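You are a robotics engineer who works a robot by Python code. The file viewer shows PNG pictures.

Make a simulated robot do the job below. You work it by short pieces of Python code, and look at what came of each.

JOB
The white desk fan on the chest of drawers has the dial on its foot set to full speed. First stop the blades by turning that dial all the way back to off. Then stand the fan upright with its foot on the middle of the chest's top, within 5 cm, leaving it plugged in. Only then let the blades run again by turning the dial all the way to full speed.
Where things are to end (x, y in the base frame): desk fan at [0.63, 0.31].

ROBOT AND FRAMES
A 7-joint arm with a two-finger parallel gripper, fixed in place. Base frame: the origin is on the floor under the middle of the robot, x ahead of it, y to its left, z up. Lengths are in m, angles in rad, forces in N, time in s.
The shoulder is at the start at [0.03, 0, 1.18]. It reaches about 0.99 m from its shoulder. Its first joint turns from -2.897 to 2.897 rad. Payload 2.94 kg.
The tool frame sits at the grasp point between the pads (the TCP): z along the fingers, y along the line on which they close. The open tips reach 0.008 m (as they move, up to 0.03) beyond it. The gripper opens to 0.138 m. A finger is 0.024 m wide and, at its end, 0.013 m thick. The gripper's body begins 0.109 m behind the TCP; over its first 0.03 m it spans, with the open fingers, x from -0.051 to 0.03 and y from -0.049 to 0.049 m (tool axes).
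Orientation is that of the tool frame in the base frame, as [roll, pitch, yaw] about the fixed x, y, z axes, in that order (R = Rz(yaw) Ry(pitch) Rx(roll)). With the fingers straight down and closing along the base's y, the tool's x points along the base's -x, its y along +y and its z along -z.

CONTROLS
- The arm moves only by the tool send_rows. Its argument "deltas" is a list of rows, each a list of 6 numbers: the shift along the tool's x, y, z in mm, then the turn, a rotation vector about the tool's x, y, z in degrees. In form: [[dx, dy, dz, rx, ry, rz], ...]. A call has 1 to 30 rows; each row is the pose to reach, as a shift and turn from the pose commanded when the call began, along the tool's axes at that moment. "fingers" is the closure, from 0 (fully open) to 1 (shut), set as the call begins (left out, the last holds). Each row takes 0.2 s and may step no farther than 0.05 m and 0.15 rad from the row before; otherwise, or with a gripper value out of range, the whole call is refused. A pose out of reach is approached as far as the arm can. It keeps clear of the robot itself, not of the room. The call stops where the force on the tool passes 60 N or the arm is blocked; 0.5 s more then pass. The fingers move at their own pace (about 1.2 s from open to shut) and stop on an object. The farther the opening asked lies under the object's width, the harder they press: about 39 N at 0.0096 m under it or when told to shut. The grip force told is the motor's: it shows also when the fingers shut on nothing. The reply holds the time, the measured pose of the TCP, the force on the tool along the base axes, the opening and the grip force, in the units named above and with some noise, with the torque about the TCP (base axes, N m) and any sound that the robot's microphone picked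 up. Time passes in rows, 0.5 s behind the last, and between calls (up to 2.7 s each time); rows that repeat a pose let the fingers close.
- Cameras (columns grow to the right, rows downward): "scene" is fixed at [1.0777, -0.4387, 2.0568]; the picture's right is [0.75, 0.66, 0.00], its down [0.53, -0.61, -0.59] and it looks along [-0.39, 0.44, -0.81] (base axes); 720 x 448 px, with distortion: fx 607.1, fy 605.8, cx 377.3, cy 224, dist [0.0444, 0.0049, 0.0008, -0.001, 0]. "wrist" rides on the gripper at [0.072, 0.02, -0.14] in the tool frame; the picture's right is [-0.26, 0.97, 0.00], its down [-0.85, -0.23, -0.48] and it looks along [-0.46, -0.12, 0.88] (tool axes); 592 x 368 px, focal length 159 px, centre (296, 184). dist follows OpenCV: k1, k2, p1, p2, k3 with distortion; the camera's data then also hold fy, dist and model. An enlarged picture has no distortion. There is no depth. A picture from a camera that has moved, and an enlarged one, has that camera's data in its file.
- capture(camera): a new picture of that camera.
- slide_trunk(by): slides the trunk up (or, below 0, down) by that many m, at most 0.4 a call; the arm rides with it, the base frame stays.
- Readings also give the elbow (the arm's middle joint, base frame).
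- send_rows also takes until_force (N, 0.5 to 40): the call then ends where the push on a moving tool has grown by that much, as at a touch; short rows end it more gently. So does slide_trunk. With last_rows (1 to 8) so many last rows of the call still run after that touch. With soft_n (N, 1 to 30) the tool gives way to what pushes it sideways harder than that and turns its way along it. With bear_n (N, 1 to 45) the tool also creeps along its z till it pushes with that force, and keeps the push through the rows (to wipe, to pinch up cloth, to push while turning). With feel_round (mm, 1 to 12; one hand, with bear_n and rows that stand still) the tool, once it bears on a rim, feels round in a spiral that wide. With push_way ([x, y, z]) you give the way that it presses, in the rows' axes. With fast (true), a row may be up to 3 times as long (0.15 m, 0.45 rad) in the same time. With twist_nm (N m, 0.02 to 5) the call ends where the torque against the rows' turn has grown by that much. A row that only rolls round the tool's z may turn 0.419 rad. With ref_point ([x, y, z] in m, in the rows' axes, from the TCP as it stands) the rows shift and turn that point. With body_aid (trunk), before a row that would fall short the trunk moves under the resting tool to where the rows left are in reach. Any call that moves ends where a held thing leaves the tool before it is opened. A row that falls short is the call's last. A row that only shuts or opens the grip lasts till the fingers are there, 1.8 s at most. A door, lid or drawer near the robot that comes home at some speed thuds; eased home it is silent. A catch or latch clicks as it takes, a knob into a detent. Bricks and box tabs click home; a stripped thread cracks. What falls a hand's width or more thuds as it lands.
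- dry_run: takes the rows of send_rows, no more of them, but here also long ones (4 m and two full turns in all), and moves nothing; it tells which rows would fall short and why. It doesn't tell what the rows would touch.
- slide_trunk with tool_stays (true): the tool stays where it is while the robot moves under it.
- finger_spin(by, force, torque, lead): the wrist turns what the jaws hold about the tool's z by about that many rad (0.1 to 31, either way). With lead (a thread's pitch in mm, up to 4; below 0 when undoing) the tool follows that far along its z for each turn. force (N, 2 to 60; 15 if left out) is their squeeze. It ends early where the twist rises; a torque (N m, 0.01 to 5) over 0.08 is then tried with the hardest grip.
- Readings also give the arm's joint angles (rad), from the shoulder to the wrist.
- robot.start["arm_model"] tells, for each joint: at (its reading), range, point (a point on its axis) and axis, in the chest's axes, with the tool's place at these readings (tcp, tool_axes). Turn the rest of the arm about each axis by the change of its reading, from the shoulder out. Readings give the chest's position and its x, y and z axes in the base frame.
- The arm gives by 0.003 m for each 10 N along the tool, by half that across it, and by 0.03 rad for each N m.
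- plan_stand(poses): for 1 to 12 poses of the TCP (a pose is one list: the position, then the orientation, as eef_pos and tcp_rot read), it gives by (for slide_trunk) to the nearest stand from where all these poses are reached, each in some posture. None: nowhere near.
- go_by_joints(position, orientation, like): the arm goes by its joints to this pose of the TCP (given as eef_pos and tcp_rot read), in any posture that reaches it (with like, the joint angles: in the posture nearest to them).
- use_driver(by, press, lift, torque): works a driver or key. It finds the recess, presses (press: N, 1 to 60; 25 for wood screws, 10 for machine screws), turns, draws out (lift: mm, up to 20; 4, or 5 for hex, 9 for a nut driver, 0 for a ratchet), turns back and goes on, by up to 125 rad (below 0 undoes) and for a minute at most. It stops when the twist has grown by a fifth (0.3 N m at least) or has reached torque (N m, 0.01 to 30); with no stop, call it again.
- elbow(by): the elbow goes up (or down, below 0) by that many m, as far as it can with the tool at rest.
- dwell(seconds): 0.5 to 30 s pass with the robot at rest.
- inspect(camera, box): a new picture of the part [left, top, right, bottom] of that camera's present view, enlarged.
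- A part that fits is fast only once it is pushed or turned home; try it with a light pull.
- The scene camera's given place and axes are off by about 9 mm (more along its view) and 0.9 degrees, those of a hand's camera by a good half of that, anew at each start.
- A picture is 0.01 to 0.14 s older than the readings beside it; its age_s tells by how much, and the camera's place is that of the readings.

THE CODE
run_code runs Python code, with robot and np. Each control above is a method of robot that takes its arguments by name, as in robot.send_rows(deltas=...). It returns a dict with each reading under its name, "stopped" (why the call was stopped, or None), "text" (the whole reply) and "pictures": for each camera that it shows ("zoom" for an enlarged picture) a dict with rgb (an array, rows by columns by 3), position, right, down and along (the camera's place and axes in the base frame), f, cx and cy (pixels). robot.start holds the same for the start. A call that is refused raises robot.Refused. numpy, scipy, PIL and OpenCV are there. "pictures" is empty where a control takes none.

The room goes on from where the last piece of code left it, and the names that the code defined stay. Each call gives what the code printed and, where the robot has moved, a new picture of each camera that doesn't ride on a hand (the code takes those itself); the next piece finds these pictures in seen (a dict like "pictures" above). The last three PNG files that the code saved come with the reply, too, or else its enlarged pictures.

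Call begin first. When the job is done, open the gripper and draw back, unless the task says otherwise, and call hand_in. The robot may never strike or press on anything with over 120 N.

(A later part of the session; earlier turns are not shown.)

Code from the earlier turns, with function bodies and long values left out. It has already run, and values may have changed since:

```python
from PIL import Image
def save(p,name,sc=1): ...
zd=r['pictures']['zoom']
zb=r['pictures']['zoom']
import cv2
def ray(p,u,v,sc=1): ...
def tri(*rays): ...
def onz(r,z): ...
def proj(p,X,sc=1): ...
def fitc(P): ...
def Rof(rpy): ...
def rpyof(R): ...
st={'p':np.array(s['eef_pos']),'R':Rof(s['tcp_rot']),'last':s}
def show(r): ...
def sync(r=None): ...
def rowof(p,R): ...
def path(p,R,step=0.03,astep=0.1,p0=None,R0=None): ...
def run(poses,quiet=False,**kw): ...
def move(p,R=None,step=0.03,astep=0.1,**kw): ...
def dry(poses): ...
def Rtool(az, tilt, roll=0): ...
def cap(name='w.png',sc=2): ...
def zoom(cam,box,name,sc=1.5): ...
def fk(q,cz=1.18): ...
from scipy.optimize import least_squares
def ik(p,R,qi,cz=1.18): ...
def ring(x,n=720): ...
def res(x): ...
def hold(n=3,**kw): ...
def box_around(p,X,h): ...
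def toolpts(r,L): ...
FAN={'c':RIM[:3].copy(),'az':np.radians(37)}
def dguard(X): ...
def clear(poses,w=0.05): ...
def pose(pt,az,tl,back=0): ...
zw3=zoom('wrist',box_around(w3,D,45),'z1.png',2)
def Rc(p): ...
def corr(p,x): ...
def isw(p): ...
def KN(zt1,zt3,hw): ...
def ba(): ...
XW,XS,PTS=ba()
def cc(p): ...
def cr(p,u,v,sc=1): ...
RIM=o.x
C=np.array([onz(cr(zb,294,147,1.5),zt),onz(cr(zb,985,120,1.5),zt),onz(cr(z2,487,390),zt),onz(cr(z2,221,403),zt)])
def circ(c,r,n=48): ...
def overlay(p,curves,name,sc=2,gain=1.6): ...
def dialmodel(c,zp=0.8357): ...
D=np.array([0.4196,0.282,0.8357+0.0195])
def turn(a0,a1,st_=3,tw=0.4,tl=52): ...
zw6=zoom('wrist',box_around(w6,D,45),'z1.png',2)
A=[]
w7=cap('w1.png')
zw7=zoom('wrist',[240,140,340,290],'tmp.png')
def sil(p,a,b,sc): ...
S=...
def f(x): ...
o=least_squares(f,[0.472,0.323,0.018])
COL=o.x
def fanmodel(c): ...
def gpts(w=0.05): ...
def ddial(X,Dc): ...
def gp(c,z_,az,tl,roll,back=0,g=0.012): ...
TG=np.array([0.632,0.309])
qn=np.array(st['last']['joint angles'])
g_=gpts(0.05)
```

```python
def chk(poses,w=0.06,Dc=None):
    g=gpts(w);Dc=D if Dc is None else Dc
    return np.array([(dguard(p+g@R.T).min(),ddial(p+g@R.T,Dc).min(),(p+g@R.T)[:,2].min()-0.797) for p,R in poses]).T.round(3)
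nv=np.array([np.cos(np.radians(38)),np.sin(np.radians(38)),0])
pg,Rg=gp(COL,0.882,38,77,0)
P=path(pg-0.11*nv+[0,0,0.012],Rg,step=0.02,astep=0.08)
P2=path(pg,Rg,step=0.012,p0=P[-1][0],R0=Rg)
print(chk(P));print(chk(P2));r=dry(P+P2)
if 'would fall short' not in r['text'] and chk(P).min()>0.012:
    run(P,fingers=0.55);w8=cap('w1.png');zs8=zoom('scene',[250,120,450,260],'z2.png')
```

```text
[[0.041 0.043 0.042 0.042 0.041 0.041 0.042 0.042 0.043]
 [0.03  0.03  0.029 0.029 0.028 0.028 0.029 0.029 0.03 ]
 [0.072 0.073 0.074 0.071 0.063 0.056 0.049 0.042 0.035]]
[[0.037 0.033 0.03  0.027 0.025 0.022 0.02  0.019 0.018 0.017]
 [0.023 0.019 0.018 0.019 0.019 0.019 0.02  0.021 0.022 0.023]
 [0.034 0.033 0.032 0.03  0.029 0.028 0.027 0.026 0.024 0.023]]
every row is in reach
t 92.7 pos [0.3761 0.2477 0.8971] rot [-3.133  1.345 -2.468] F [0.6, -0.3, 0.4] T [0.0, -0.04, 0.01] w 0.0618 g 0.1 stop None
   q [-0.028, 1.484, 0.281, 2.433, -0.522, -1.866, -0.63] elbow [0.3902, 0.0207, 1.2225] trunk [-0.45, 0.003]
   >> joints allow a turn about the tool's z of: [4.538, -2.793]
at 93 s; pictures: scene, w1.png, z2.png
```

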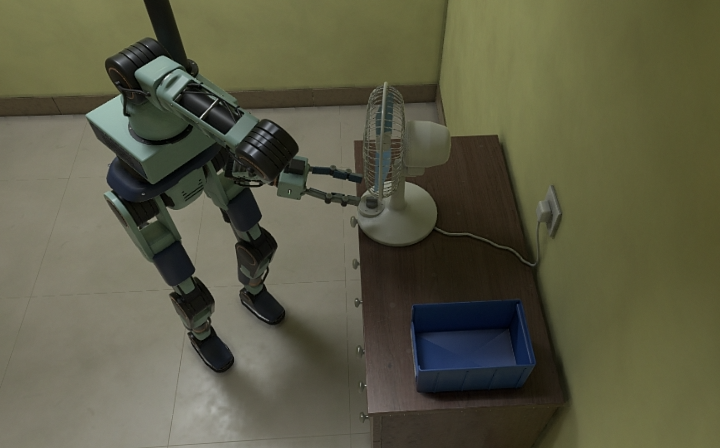

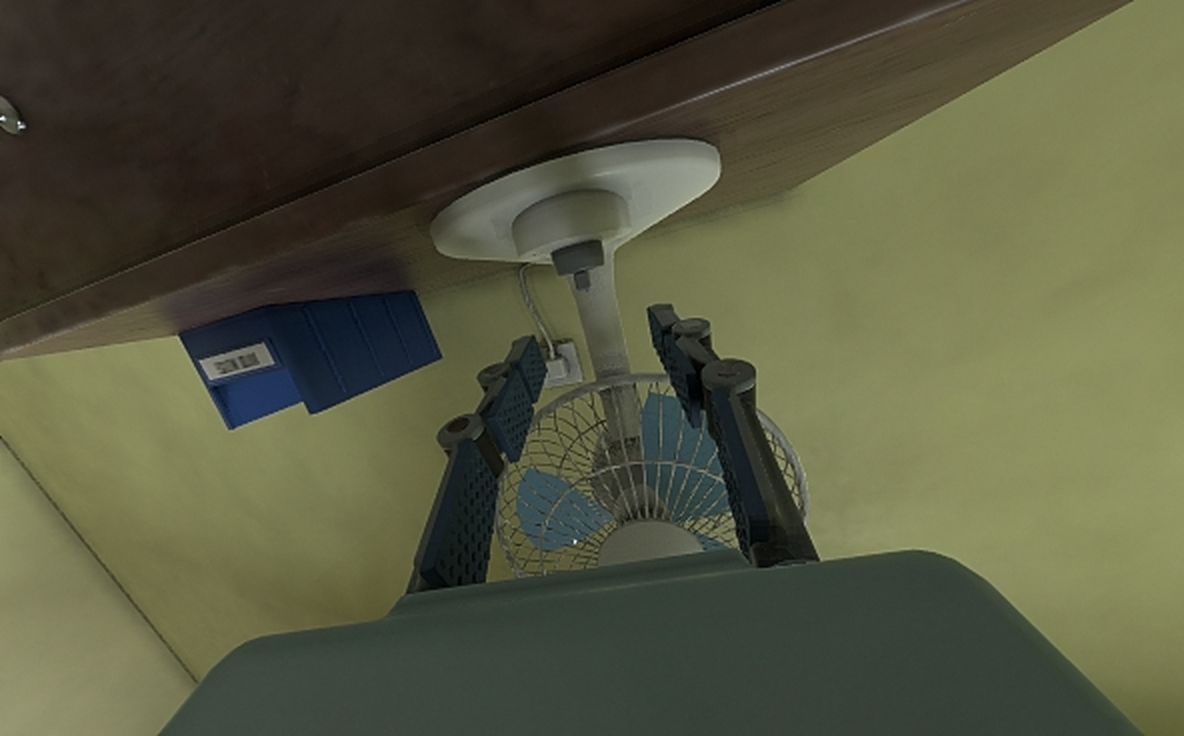

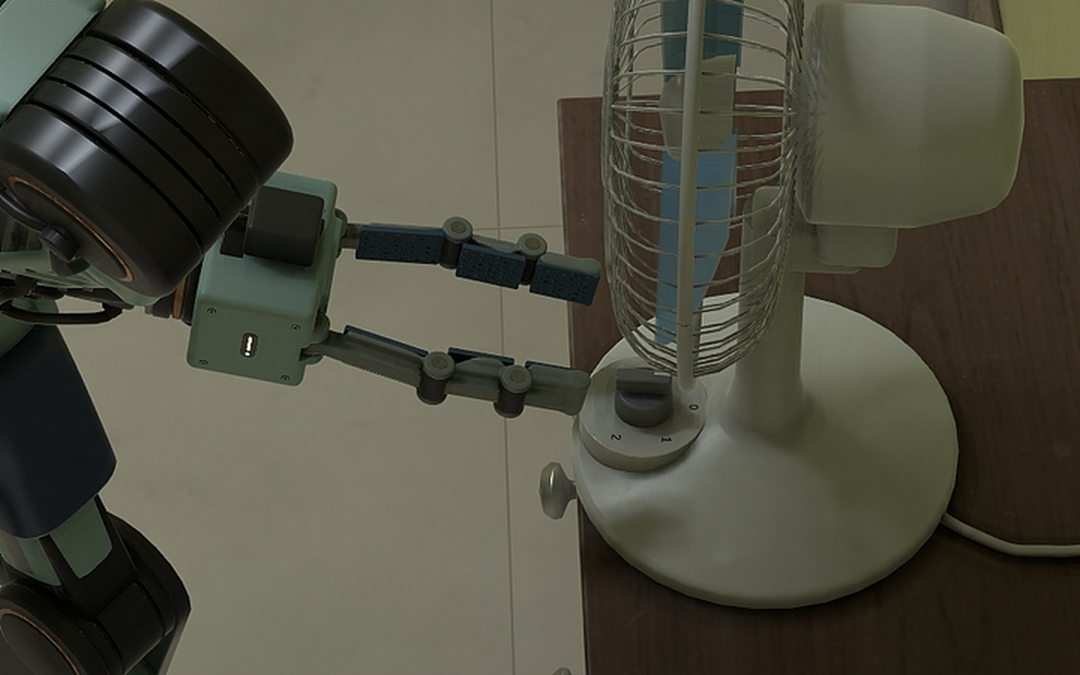

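```python
r=run(P2,until_force=4)
w9=cap('w1.png');zs9=zoom('scene',[320,140,450,250],'z2.png');zw9=zoom('wrist',[220,90,380,220],'tmp.png');overlay(zw9,fanmodel(COL)[:5],'z1.png')
```

```text
t 97.5 pos [0.4613 0.316  0.8834] rot [-3.134  1.345 -2.468] F [0.0, -0.6, 0.7] T [-0.01, 0.02, -0.01] w 0.0618 g 0.0 stop None
   q [-0.068, 1.41, 0.412, 2.185, -0.374, -1.567, -0.553] elbow [0.3873, 0.0364, 1.2485] trunk [-0.443, 0.011]
   >> joints allow a turn about the tool's z of: [4.363, -4.363]
at 98 s; pictures: scene, z2.png, tmp.png, z1.png
```

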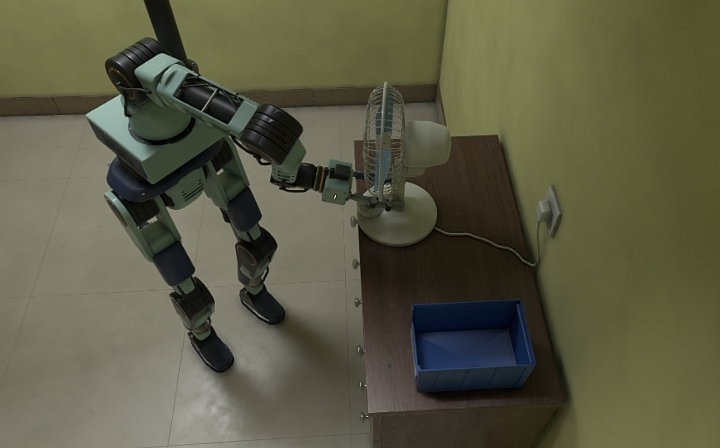

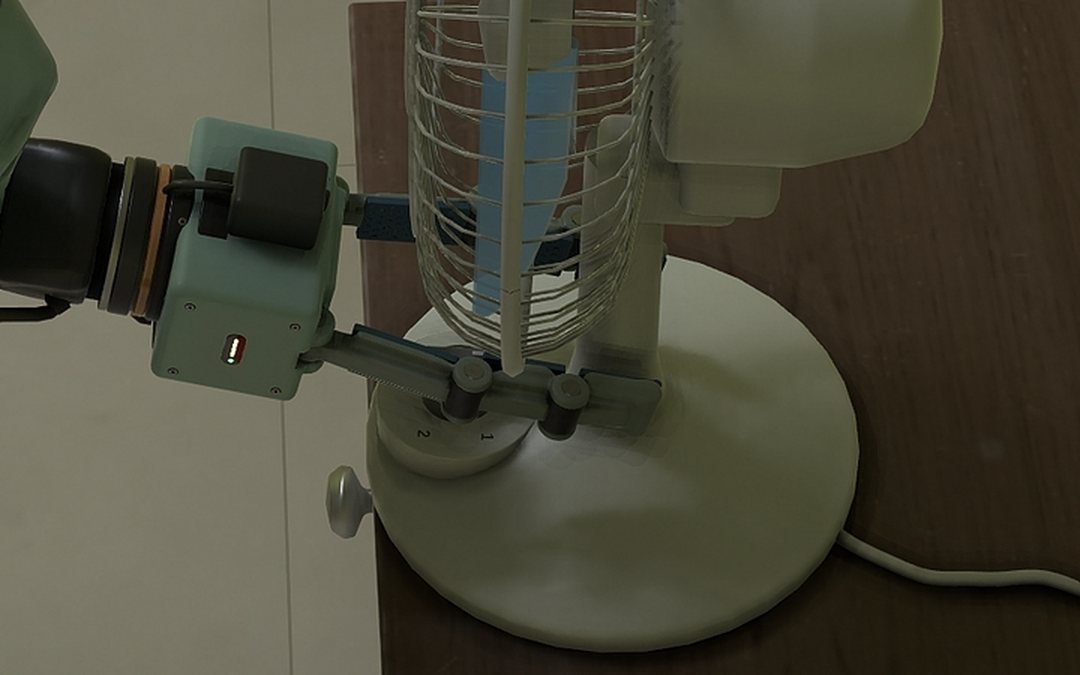

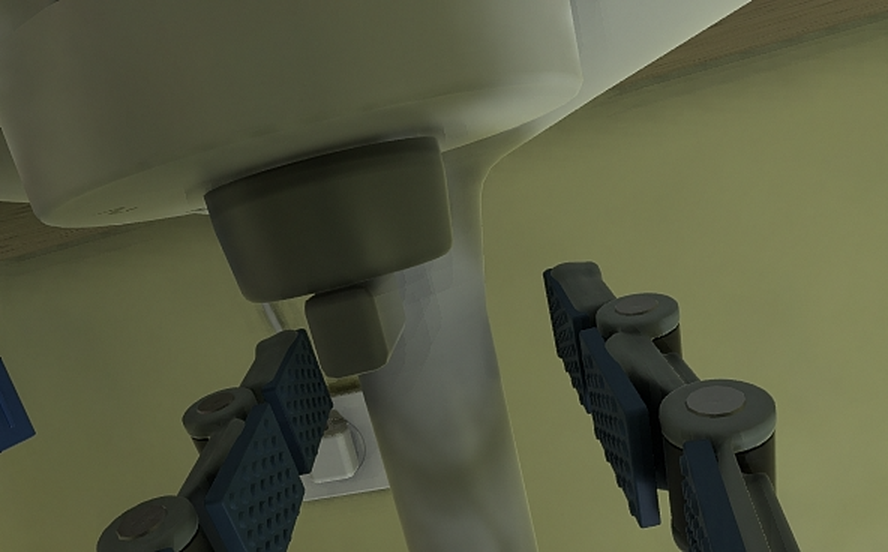

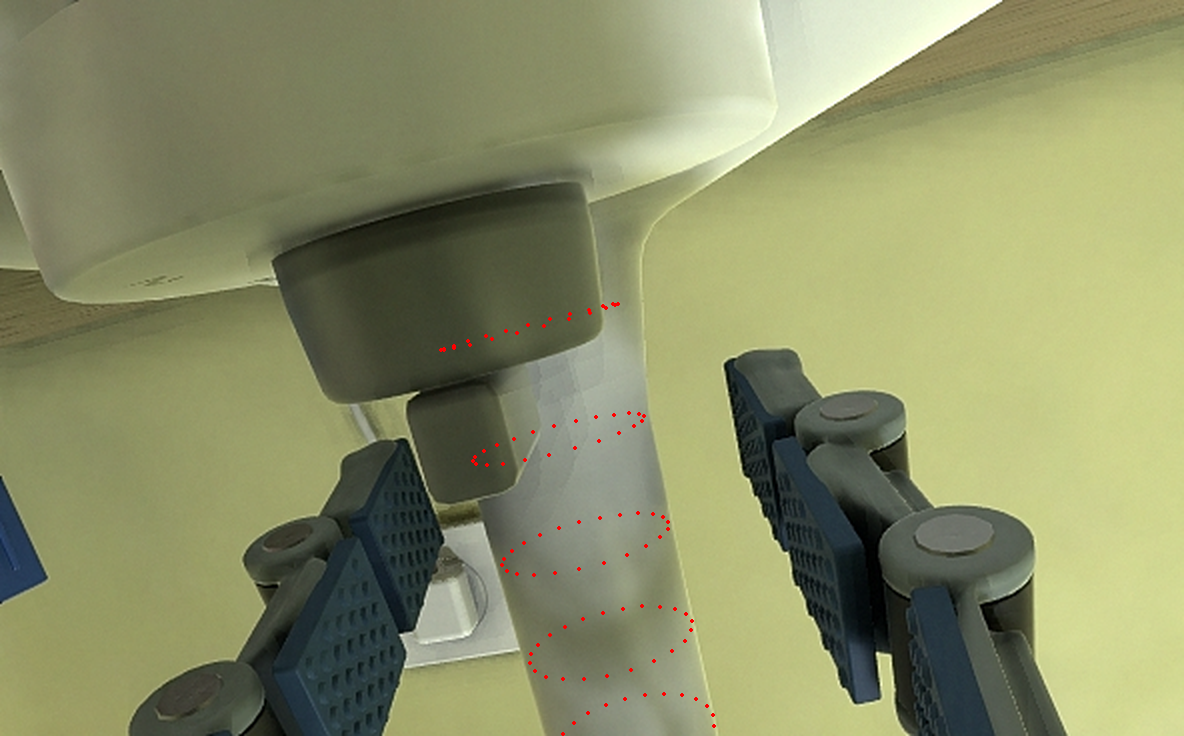

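```python
r=hold(3,fingers=0.72); r=hold(5,fingers=1.0)
if np.linalg.norm(r['contact_force'])<8:
    for i in range(3):
        r=run(path(st['p']+[0,0,0.003],st['R'],step=0.0015)+[(st['p']+[0,0,0.003],st['R'])]*2)
        if r['stopped']: break
w10=cap('w1.png');zs10=zoom('scene',[320,70,560,270],'z2.png')
```

```text
t 98.7 pos [0.4626 0.315  0.8835] rot [-3.134  1.345 -2.468] F [1.6, 0.6, -0.8] T [0.04, 0.02, 0.0] w 0.0388 g 0.1 stop None
   q [-0.066, 1.41, 0.41, 2.185, -0.375, -1.566, -0.552] elbow [0.3878, 0.0366, 1.2501] trunk [-0.443, 0.011]
   >> mean force: [0.09, 0.15, 0.13]
   >> joints allow a turn about the tool's z of: [4.363, -4.363]
t 100.3 pos [0.4628 0.3148 0.8835] rot [-3.133  1.345 -2.468] F [-0.6, -0.5, 0.0] T [0.05, 0.02, -0.04] w 0.0338 g 38.6 stop None
   q [-0.066, 1.41, 0.41, 2.185, -0.374, -1.566, -0.552] elbow [0.3878, 0.0366, 1.2501] trunk [-0.443, 0.011]
   >> mean force: [0.77, -0.35, 0.01]
   >> joints allow a turn about the tool's z of: [4.363, -4.363]
t 101.4 pos [0.4627 0.3149 0.8835] rot [-3.132  1.342 -2.468] F [1.4, -1.6, -5.4] T [0.14, 0.17, 0.42] w 0.0338 g 38.8 stop None
   q [-0.066, 1.407, 0.414, 2.189, -0.367, -1.566, -0.555] elbow [0.3904, 0.0354, 1.2516] trunk [-0.443, 0.011]
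   >> mean force: [1.35, -1.75, -5.47]
   >> joints allow a turn about the tool's z of: [4.363, -4.363]
t 102.6 pos [0.4634 0.3161 0.8857] rot [-3.136  1.336 -2.468] F [0.0, -0.6, -16.8] T [-0.09, 0.15, 0.0] w 0.0338 g 39.4 stop None
   q [-0.066, 1.396, 0.417, 2.196, -0.363, -1.557, -0.553] elbow [0.3907, 0.0382, 1.2557] trunk [-0.443, 0.011]
   >> mean force: [-0.14, -0.32, -17.55]
   >> joints allow a turn about the tool's z of: [4.363, -4.363]
t 103.6 pos [0.4624 0.3168 0.8897] rot [-3.136  1.336 -2.468] F [-0.7, -0.7, -17.6] T [-0.09, 0.12, -0.03] w 0.0338 g 38.7 stop None
   q [-0.065, 1.389, 0.419, 2.204, -0.361, -1.557, -0.555] elbow [0.3903, 0.0389, 1.2603] trunk [-0.443, 0.011]
   >> mean force: [-0.35, -0.34, -17.78]
   >> joints allow a turn about the tool's z of: [4.538, -4.363]
at 104 s; pictures: scene, w1.png, z2.png
```

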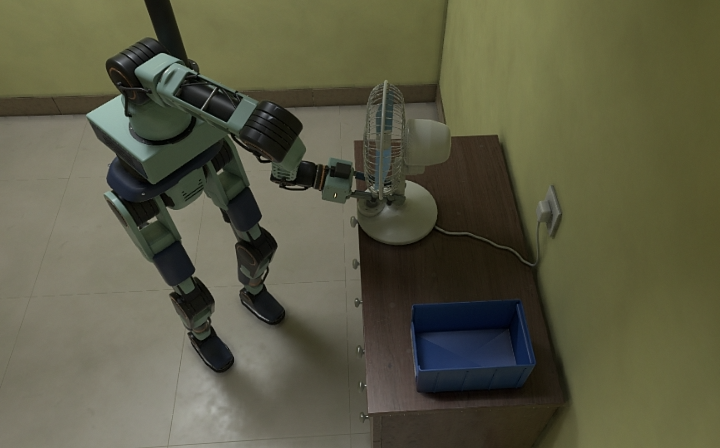

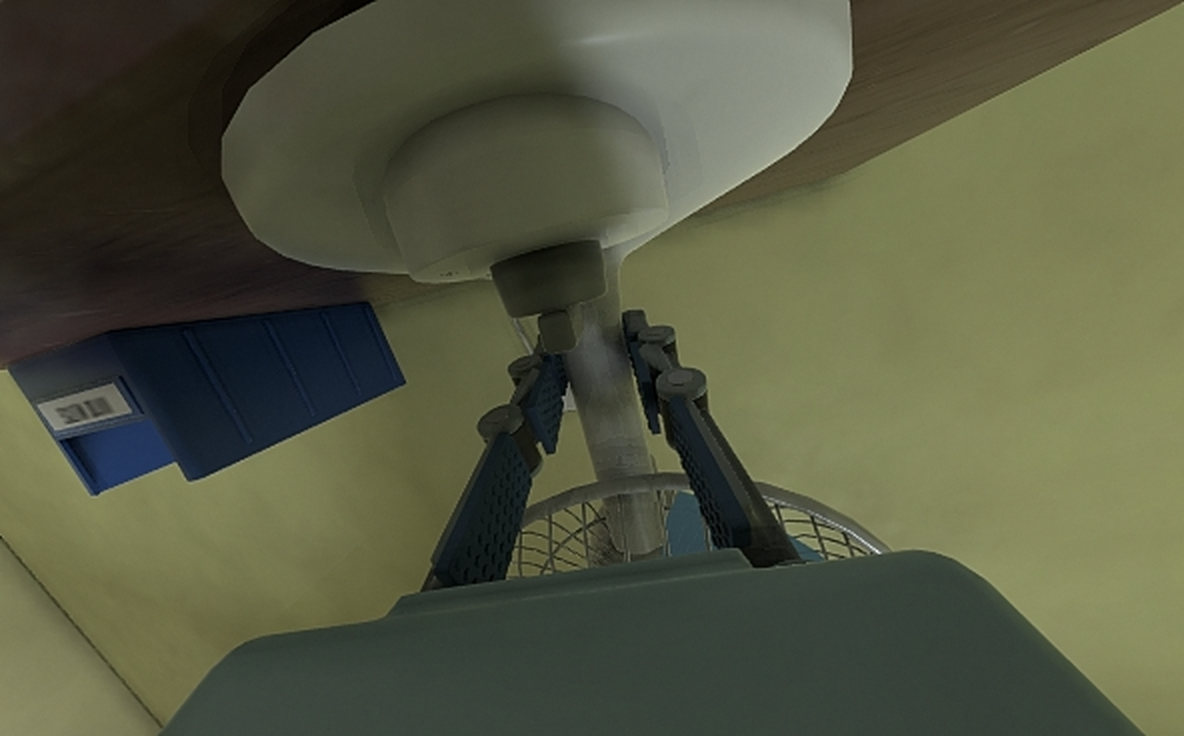

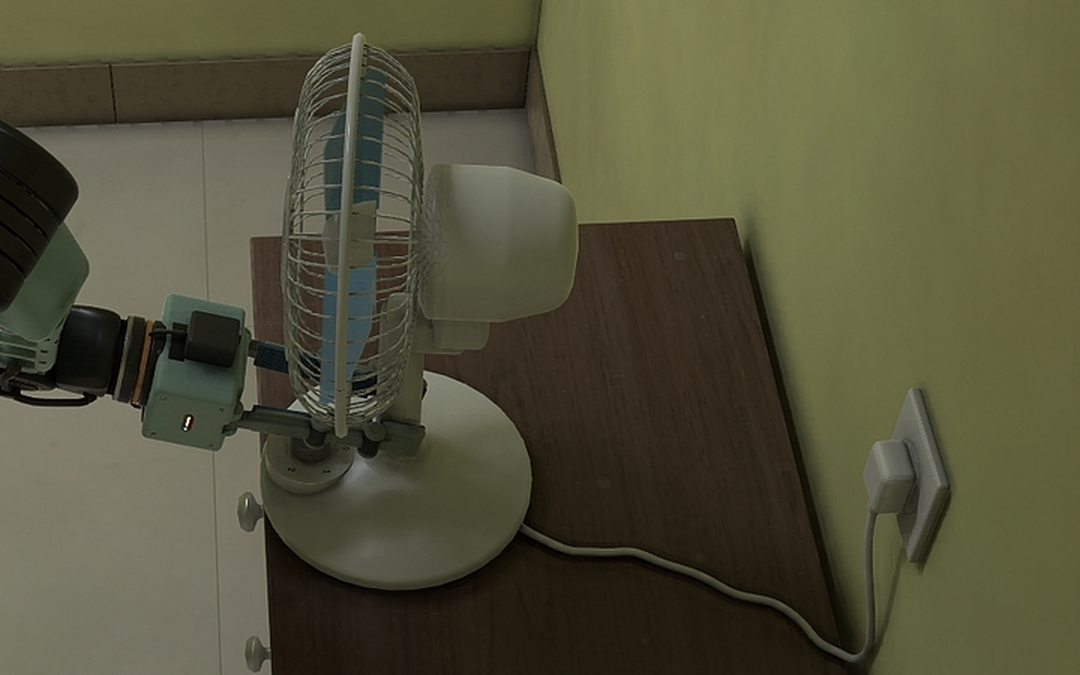

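```python
pc0=st['p'].copy(); shift=np.r_[TG-COL[:2]-[0.0005,0.001],0]; print(shift)
dry(path(pc0+shift,st['R'],step=0.02))
r=move(pc0+shift*0.35-[0,0,0.001],step=0.004); r=hold(3)
zs11=zoom('scene',[340,110,580,310],'z2.png')
```

```text
[ 0.1597 -0.0144  0.    ]
every row is in reach
t 107.8 pos [0.5173 0.3093 0.8925] rot [ 3.136  1.341 -2.485] F [-0.7, -1.1, -16.9] T [-0.13, 0.18, 0.0] w 0.0338 g 38.9 stop None
   q [-0.028, 1.339, 0.401, 2.1, -0.389, -1.417, -0.476] elbow [0.3877, 0.0221, 1.2745] trunk [-0.443, 0.011]
   >> joints allow a turn about the tool's z of: [4.538, -4.363]
t 108.4 pos [0.5168 0.3085 0.892 ] rot [ 3.137  1.34  -2.487] F [-0.3, 0.4, -18.0] T [-0.12, 0.25, 0.01] w 0.0338 g 38.7 stop None
   q [-0.028, 1.34, 0.401, 2.098, -0.389, -1.417, -0.476] elbow [0.3873, 0.0253, 1.2741] trunk [-0.443, 0.011]
   >> mean force: [-0.47, -0.2, -17.55]
   >> joints allow a turn about the tool's z of: [4.538, -4.363]
at 108 s; pictures: scene, z2.png
```

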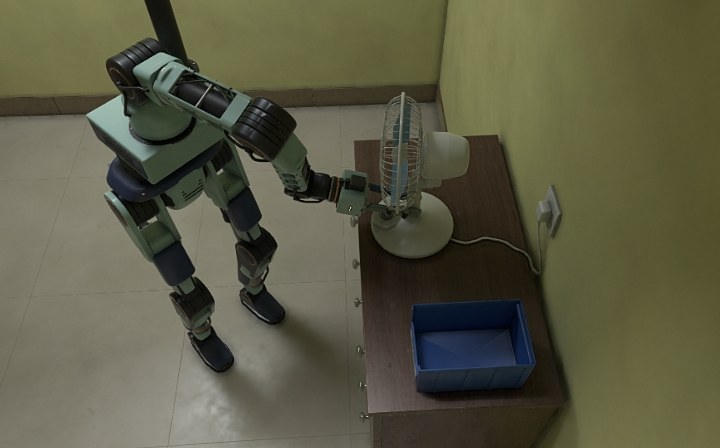

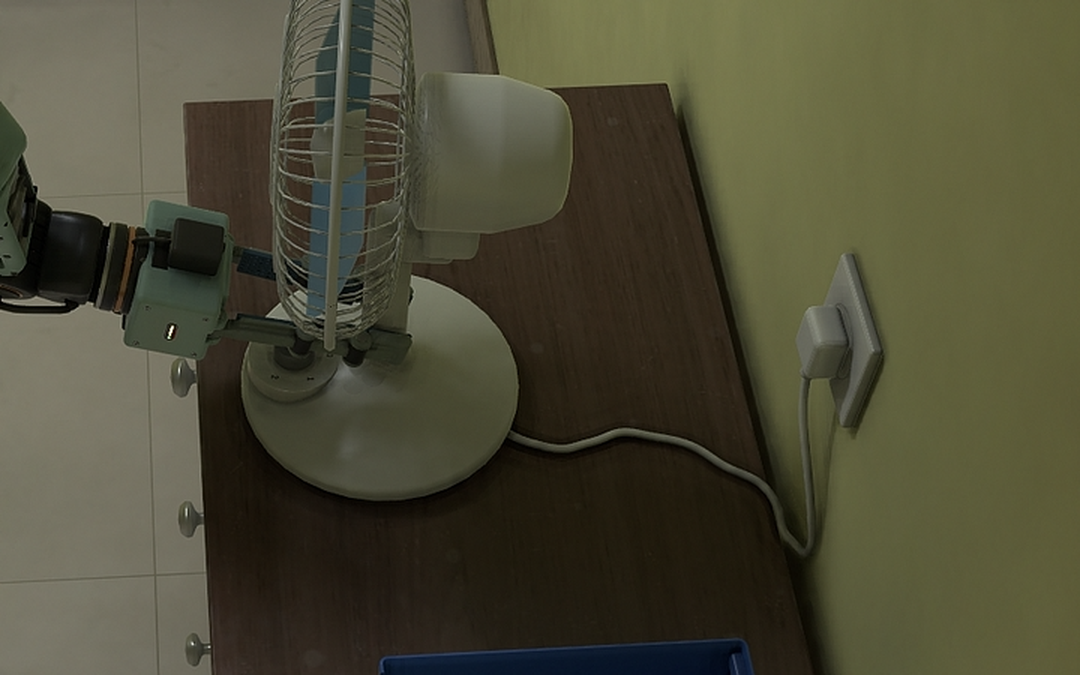

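```python
r=move(pc0+shift*0.7-[0,0,0.002],step=0.004); r=hold(3)
zs11=zoom('scene',[340,110,580,310],'z2.png')
```

```text
t 111.9 pos [0.573  0.3063 0.8882] rot [ 3.137  1.338 -2.487] F [-0.7, -1.0, -17.8] T [-0.15, 0.21, 0.03] w 0.0338 g 38.7 stop None
   q [-0.01, 1.325, 0.384, 1.96, -0.424, -1.274, -0.398] elbow [0.3853, 0.02, 1.2795] trunk [-0.443, 0.011]
   >> joints allow a turn about the tool's z of: [4.538, -4.363]
t 112.5 pos [0.5741 0.3051 0.8899] rot [ 3.134  1.338 -2.486] F [-0.8, -1.3, -18.0] T [-0.12, 0.21, 0.0] w 0.0338 g 39.0 stop None
   q [-0.009, 1.323, 0.384, 1.958, -0.428, -1.272, -0.396] elbow [0.3863, 0.0149, 1.2808] trunk [-0.443, 0.011]
   >> mean force: [-0.97, -0.55, -17.6]
   >> joints allow a turn about the tool's z of: [4.538, -4.363]
at 113 s; pictures: scene, z2.png
```

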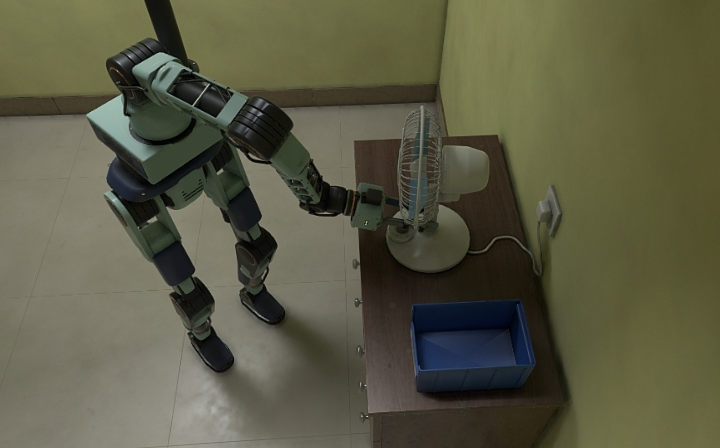

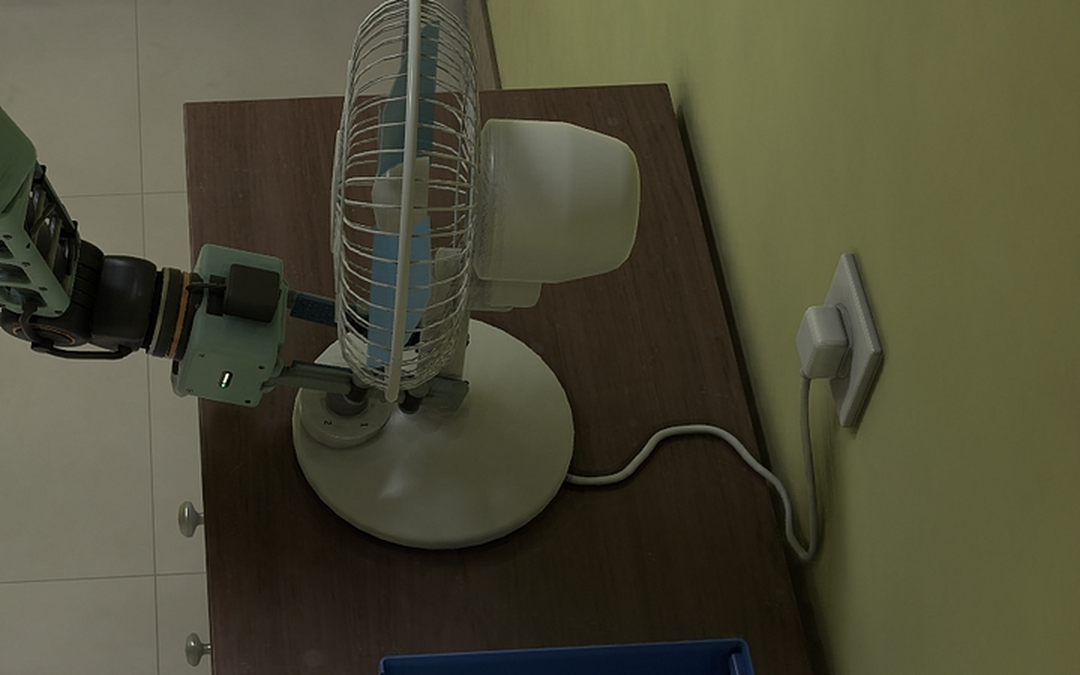

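```python
r=move(pc0+shift-[0,0,0.002],step=0.004); r=hold(3)
zs12=zoom('scene',[340,110,580,310],'z2.png')
overlay(zs12,[circ([0.63,0.31,0.81],0.107,90),C],'z1.png',1.5)
```

```text
t 116.1 pos [0.6235 0.2998 0.8896] rot [ 3.136  1.338 -2.485] F [-0.5, -0.3, -17.2] T [-0.14, 0.2, -0.01] w 0.0338 g 38.8 stop None
   q [0.003, 1.318, 0.372, 1.831, -0.466, -1.152, -0.323] elbow [0.3873, 0.01, 1.2817] trunk [-0.443, 0.011]
   >> joints allow a turn about the tool's z of: [4.538, -4.363]
t 116.8 pos [0.6235 0.2998 0.8898] rot [ 3.136  1.338 -2.485] F [-0.9, -0.5, -16.8] T [-0.14, 0.18, 0.03] w 0.0338 g 38.9 stop None
   q [0.003, 1.318, 0.372, 1.831, -0.466, -1.152, -0.323] elbow [0.3873, 0.01, 1.2817] trunk [-0.443, 0.011]
   >> mean force: [-0.38, -0.11, -17.45]
   >> joints allow a turn about the tool's z of: [4.538, -4.363]
at 117 s; pictures: scene, z2.png, z1.png
```

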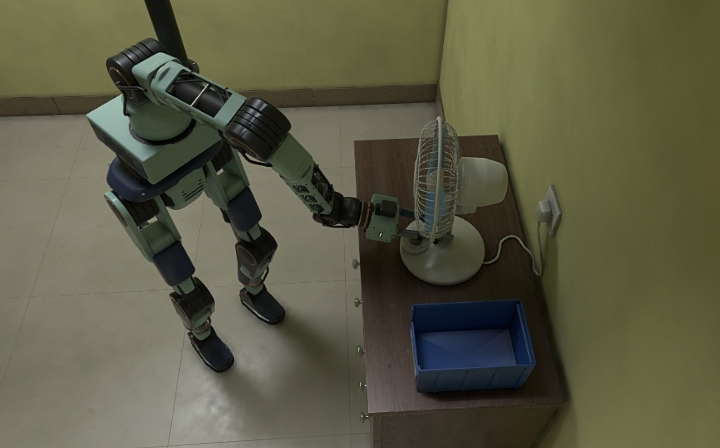

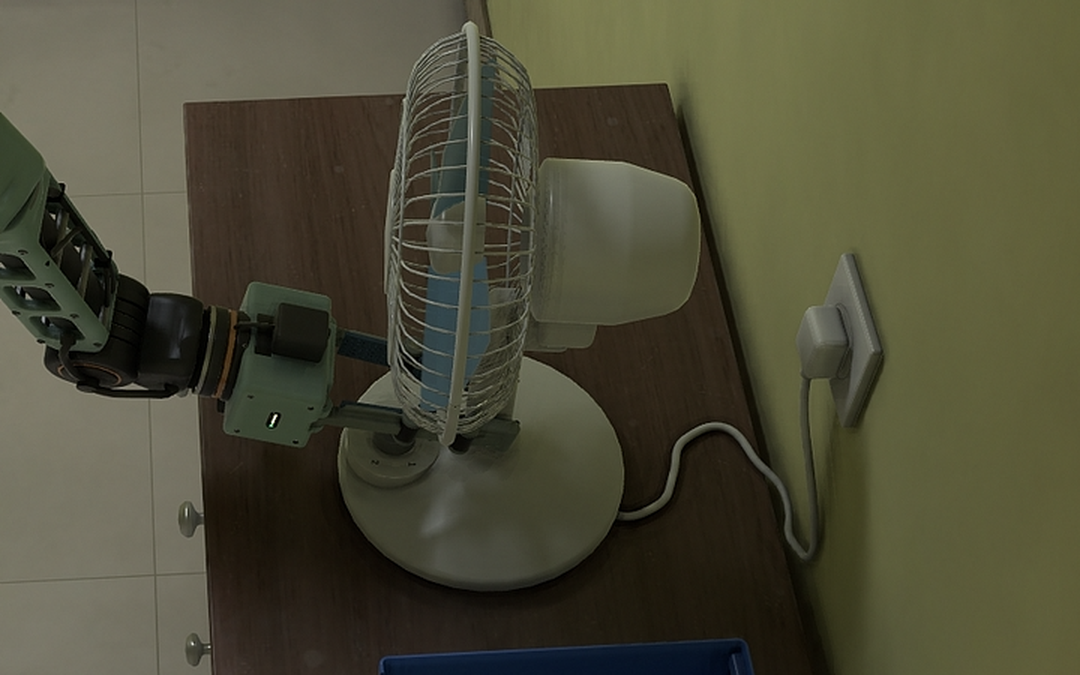

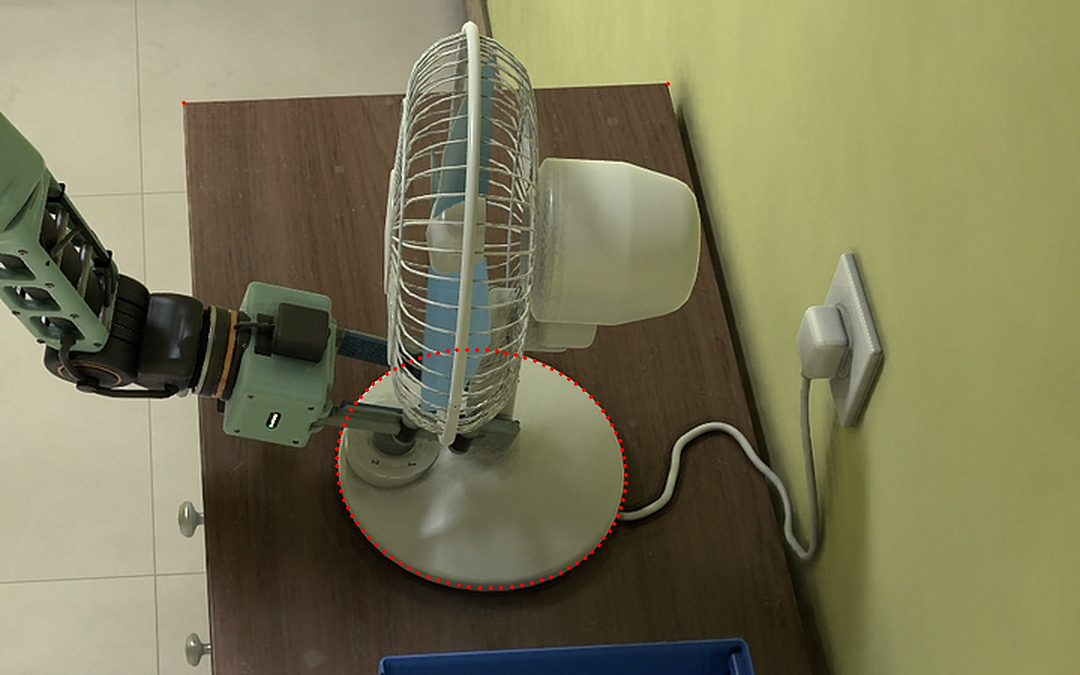

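```python
for i in range(12):
    p=st['p']-[0,0,0.0012]
    r=run([(p,st['R'])]*3,quiet=True)
    mf=r.get('mean force',r['contact_force']);print(np.array(r['eef_pos']),mf,r['ft_torque'],r['stopped'])
    if mf[2]>-3.5 or r['stopped']: break
```

```text
[0.6233 0.3027 0.8896] [-0.69, -0.49, -17.8] [-0.13, 0.19, 0.01] None
[0.6225 0.3012 0.8901] [-0.41, -0.08, -17.72] [-0.18, 0.18, 0.01] None
[0.623  0.302  0.8873] [-0.66, -0.01, -17.78] [-0.15, 0.22, -0.01] None
[0.6221 0.302  0.8865] [-0.66, -0.46, -17.46] [-0.1, 0.18, 0.02] None
[0.6217 0.3018 0.8847] [-0.85, -0.32, -17.5] [-0.15, 0.2, 0.0] None
[0.6222 0.3016 0.8843] [-0.85, -0.16, -15.71] [-0.2, 0.15, -0.01] None
[0.6221 0.3017 0.8842] [0.73, 1.44, -13.3] [-0.19, 0.13, -0.02] None
[0.622  0.3014 0.8842] [1.57, 3.17, -9.44] [-0.2, 0.08, -0.04] None
[0.6218 0.3016 0.8842] [1.1, 1.87, -8.05] [-0.02, 0.08, 0.34] None
[0.6217 0.3014 0.8841] [-0.19, 3.18, -4.3] [-0.22, -0.1, -0.41] None
[0.6216 0.3013 0.8841] [-1.53, 2.52, 0.54] [0.15, 0.07, 0.45] None
at 125 s; pictures: scene
```

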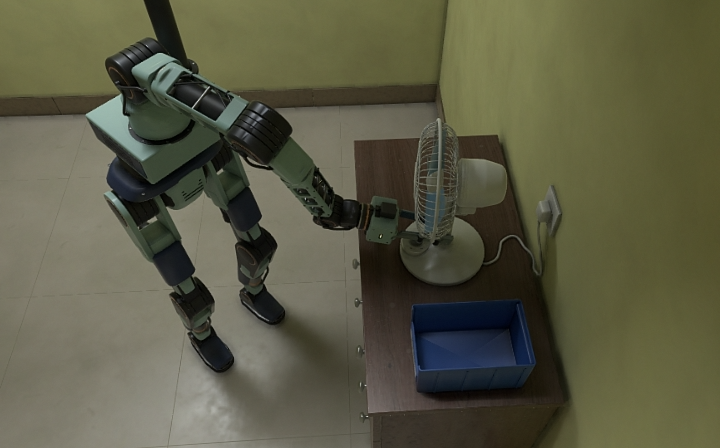

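```python
print(st['p'])
p=st['p'].copy();p[2]=0.880
r=run([(st['p'],st['R'])]*2+[(p,st['R'])]*3,fingers=0.55)
dsh=np.r_[np.array([0.6216,0.3013])-np.array([0.4628,0.3148]),0];print(dsh)
FAN['c']=RIM[:3]+dsh; D2=D+dsh
P=path(pg+dsh-0.11*nv+[0,0,0.014],Rg,step=0.01);print(chk(P,Dc=D2))
r=run(P,until_force=5)
w13=cap('w1.png');zs13=zoom('scene',[380,195,470,295],'z2.png')
```

```text
[0.6223 0.3008 0.8785]
t 128.0 pos [0.6235 0.3008 0.8801] rot [-3.128  1.348 -2.463] F [-0.2, -0.4, -0.3] T [0.01, 0.01, -0.01] w 0.0612 g 0.0 stop None
   q [-0.005, 1.36, 0.363, 1.792, -0.485, -1.164, -0.319] elbow [0.3894, 0.0127, 1.2685] trunk [-0.443, 0.011]
   >> mean force: [-0.38, 0.08, -0.06]
   >> joints allow a turn about the tool's z of: [4.363, -4.363]
[ 0.1588 -0.0135  0.    ]
[[0.021 0.021 0.022 0.022 0.024 0.026 0.027 0.029 0.031 0.033 0.037 0.042]
 [0.018 0.018 0.018 0.017 0.017 0.018 0.018 0.018 0.018 0.021 0.025 0.031]
 [0.02  0.022 0.023 0.025 0.026 0.028 0.029 0.031 0.033 0.034 0.036 0.037]]
t 133.0 pos [0.5358 0.2338 0.8976] rot [-3.128  1.348 -2.463] F [-0.2, 1.0, -0.1] T [0.0, -0.03, 0.01] w 0.0612 g 0.0 stop None
   q [0.103, 1.292, 0.29, 2.128, -0.574, -1.4, -0.389] elbow [0.3837, -0.028, 1.2913] trunk [-0.443, 0.011]
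   >> joints allow a turn about the tool's z of: [4.538, -4.363]
at 133 s; pictures: scene, w1.png, z2.png
```

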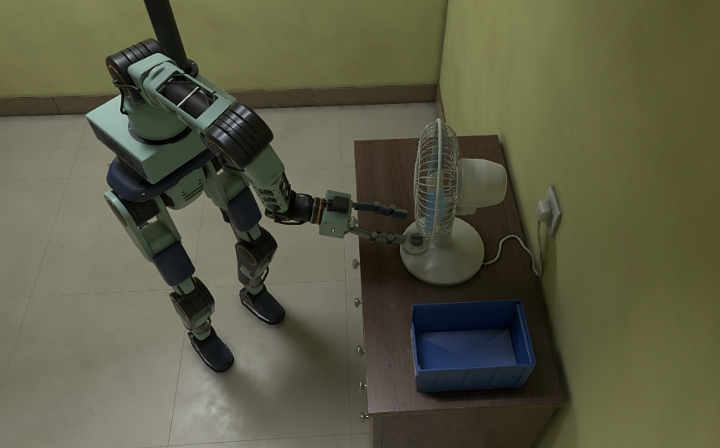

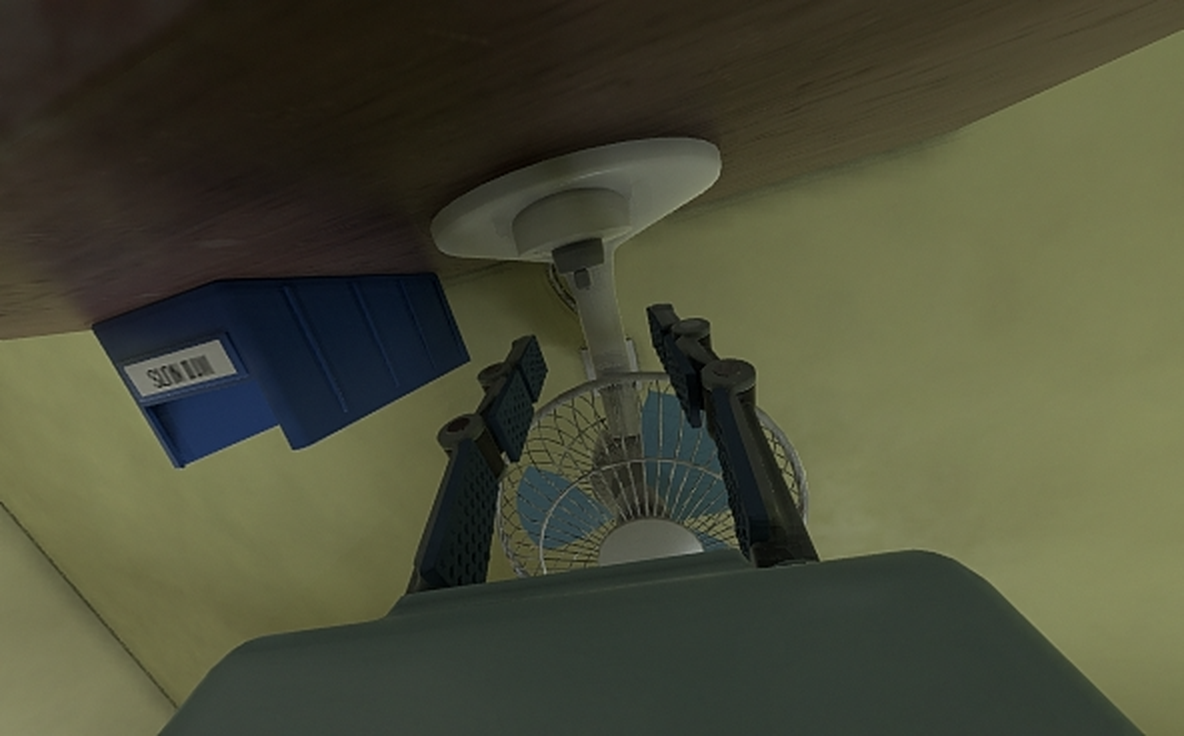

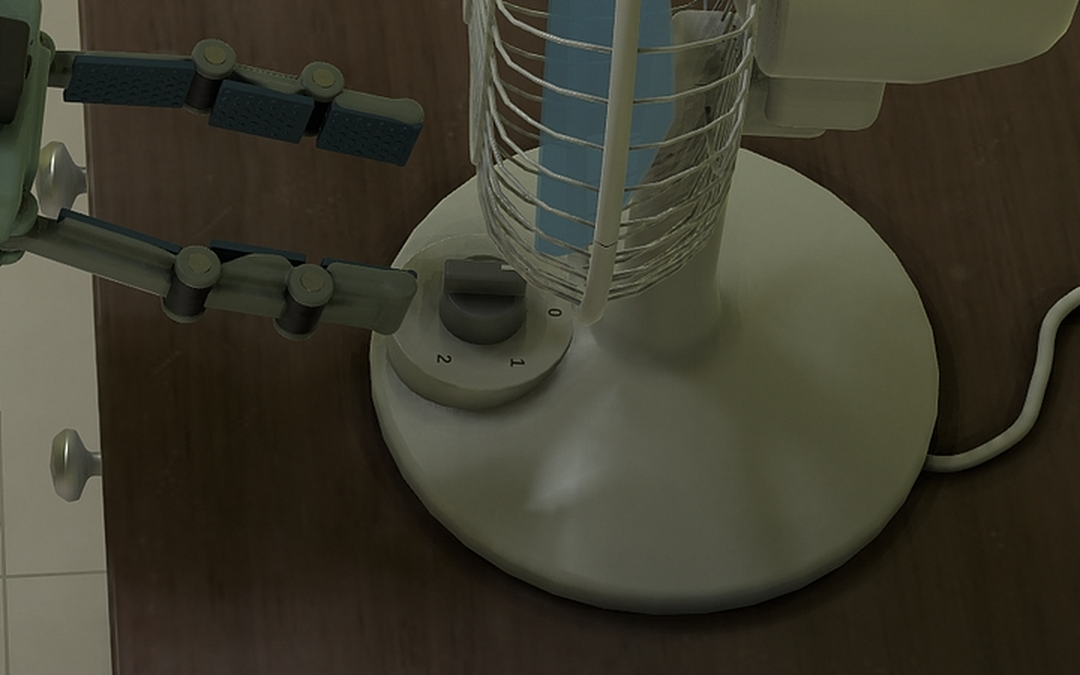

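```python
N2=[onz(cr(zs13,*q,1.5),0.8357) for q in [(555,313),(517,363),(443,358)]]
print(np.array(N2)-np.array([PTS[k] for k in '012']))
print('foot',fitc([onz(cr(zs13,*q,1.5),0.806) for q in [(371,370),(400,255),(450,195),(760,152),(850,205),(915,280),(938,370),(920,465),(850,548),(760,595),(665,607),(560,585),(450,510),(395,440)]]))
D2=D+np.r_[np.mean(np.array(N2)-np.array([PTS[k] for k in '012']),0)[:2],0];print(D2)
D_old=D.copy();D=D2.copy()
P=path(*pose(D,67,52,0.05),step=0.015,astep=0.06);print(chk(P));r=dry(P+[pose(D,67,52),pose(D,37,52),pose(D,5,52)])
if 'would fall short' not in r['text'] and chk(P).min()>0.012:
    run(P);w14=cap('w1.png');zw14=zoom('wrist',box_around(w14,D,45),'w1.png',2);overlay(zw14,dialmodel(D),'z1.png')
```

```text
[[ 0.1598 -0.0138 -0.0002]
 [ 0.1597 -0.0138  0.0002]
 [ 0.1593 -0.0137  0.0001]]
foot (array([0.63  , 0.3114]), np.float64(0.1056831489029537))
[0.5792 0.2683 0.8552]
[[0.041 0.041 0.04  0.04  0.04  0.04  0.041 0.041 0.042 0.041 0.04  0.039]
 [0.031 0.03  0.03  0.029 0.029 0.029 0.029 0.029 0.03  0.03  0.03  0.031]
 [0.042 0.047 0.052 0.057 0.062 0.068 0.073 0.074 0.074 0.073 0.073 0.072]]
every row is in reach
t 135.9 pos [0.5591 0.2194 0.8972] rot [ 3.141  0.907 -1.97 ] F [-0.4, 0.1, -0.1] T [-0.02, 0.01, 0.04] w 0.0612 g 0.0 stop None
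   q [0.086, 0.998, 0.159, 1.883, -1.4, -0.703, 0.302] elbow [0.3479, -0.0233, 1.3894] trunk [-0.443, 0.011]
   >> joints allow a turn about the tool's z of: [2.618, -4.363]
at 136 s; pictures: scene, w1.png, z1.png
```

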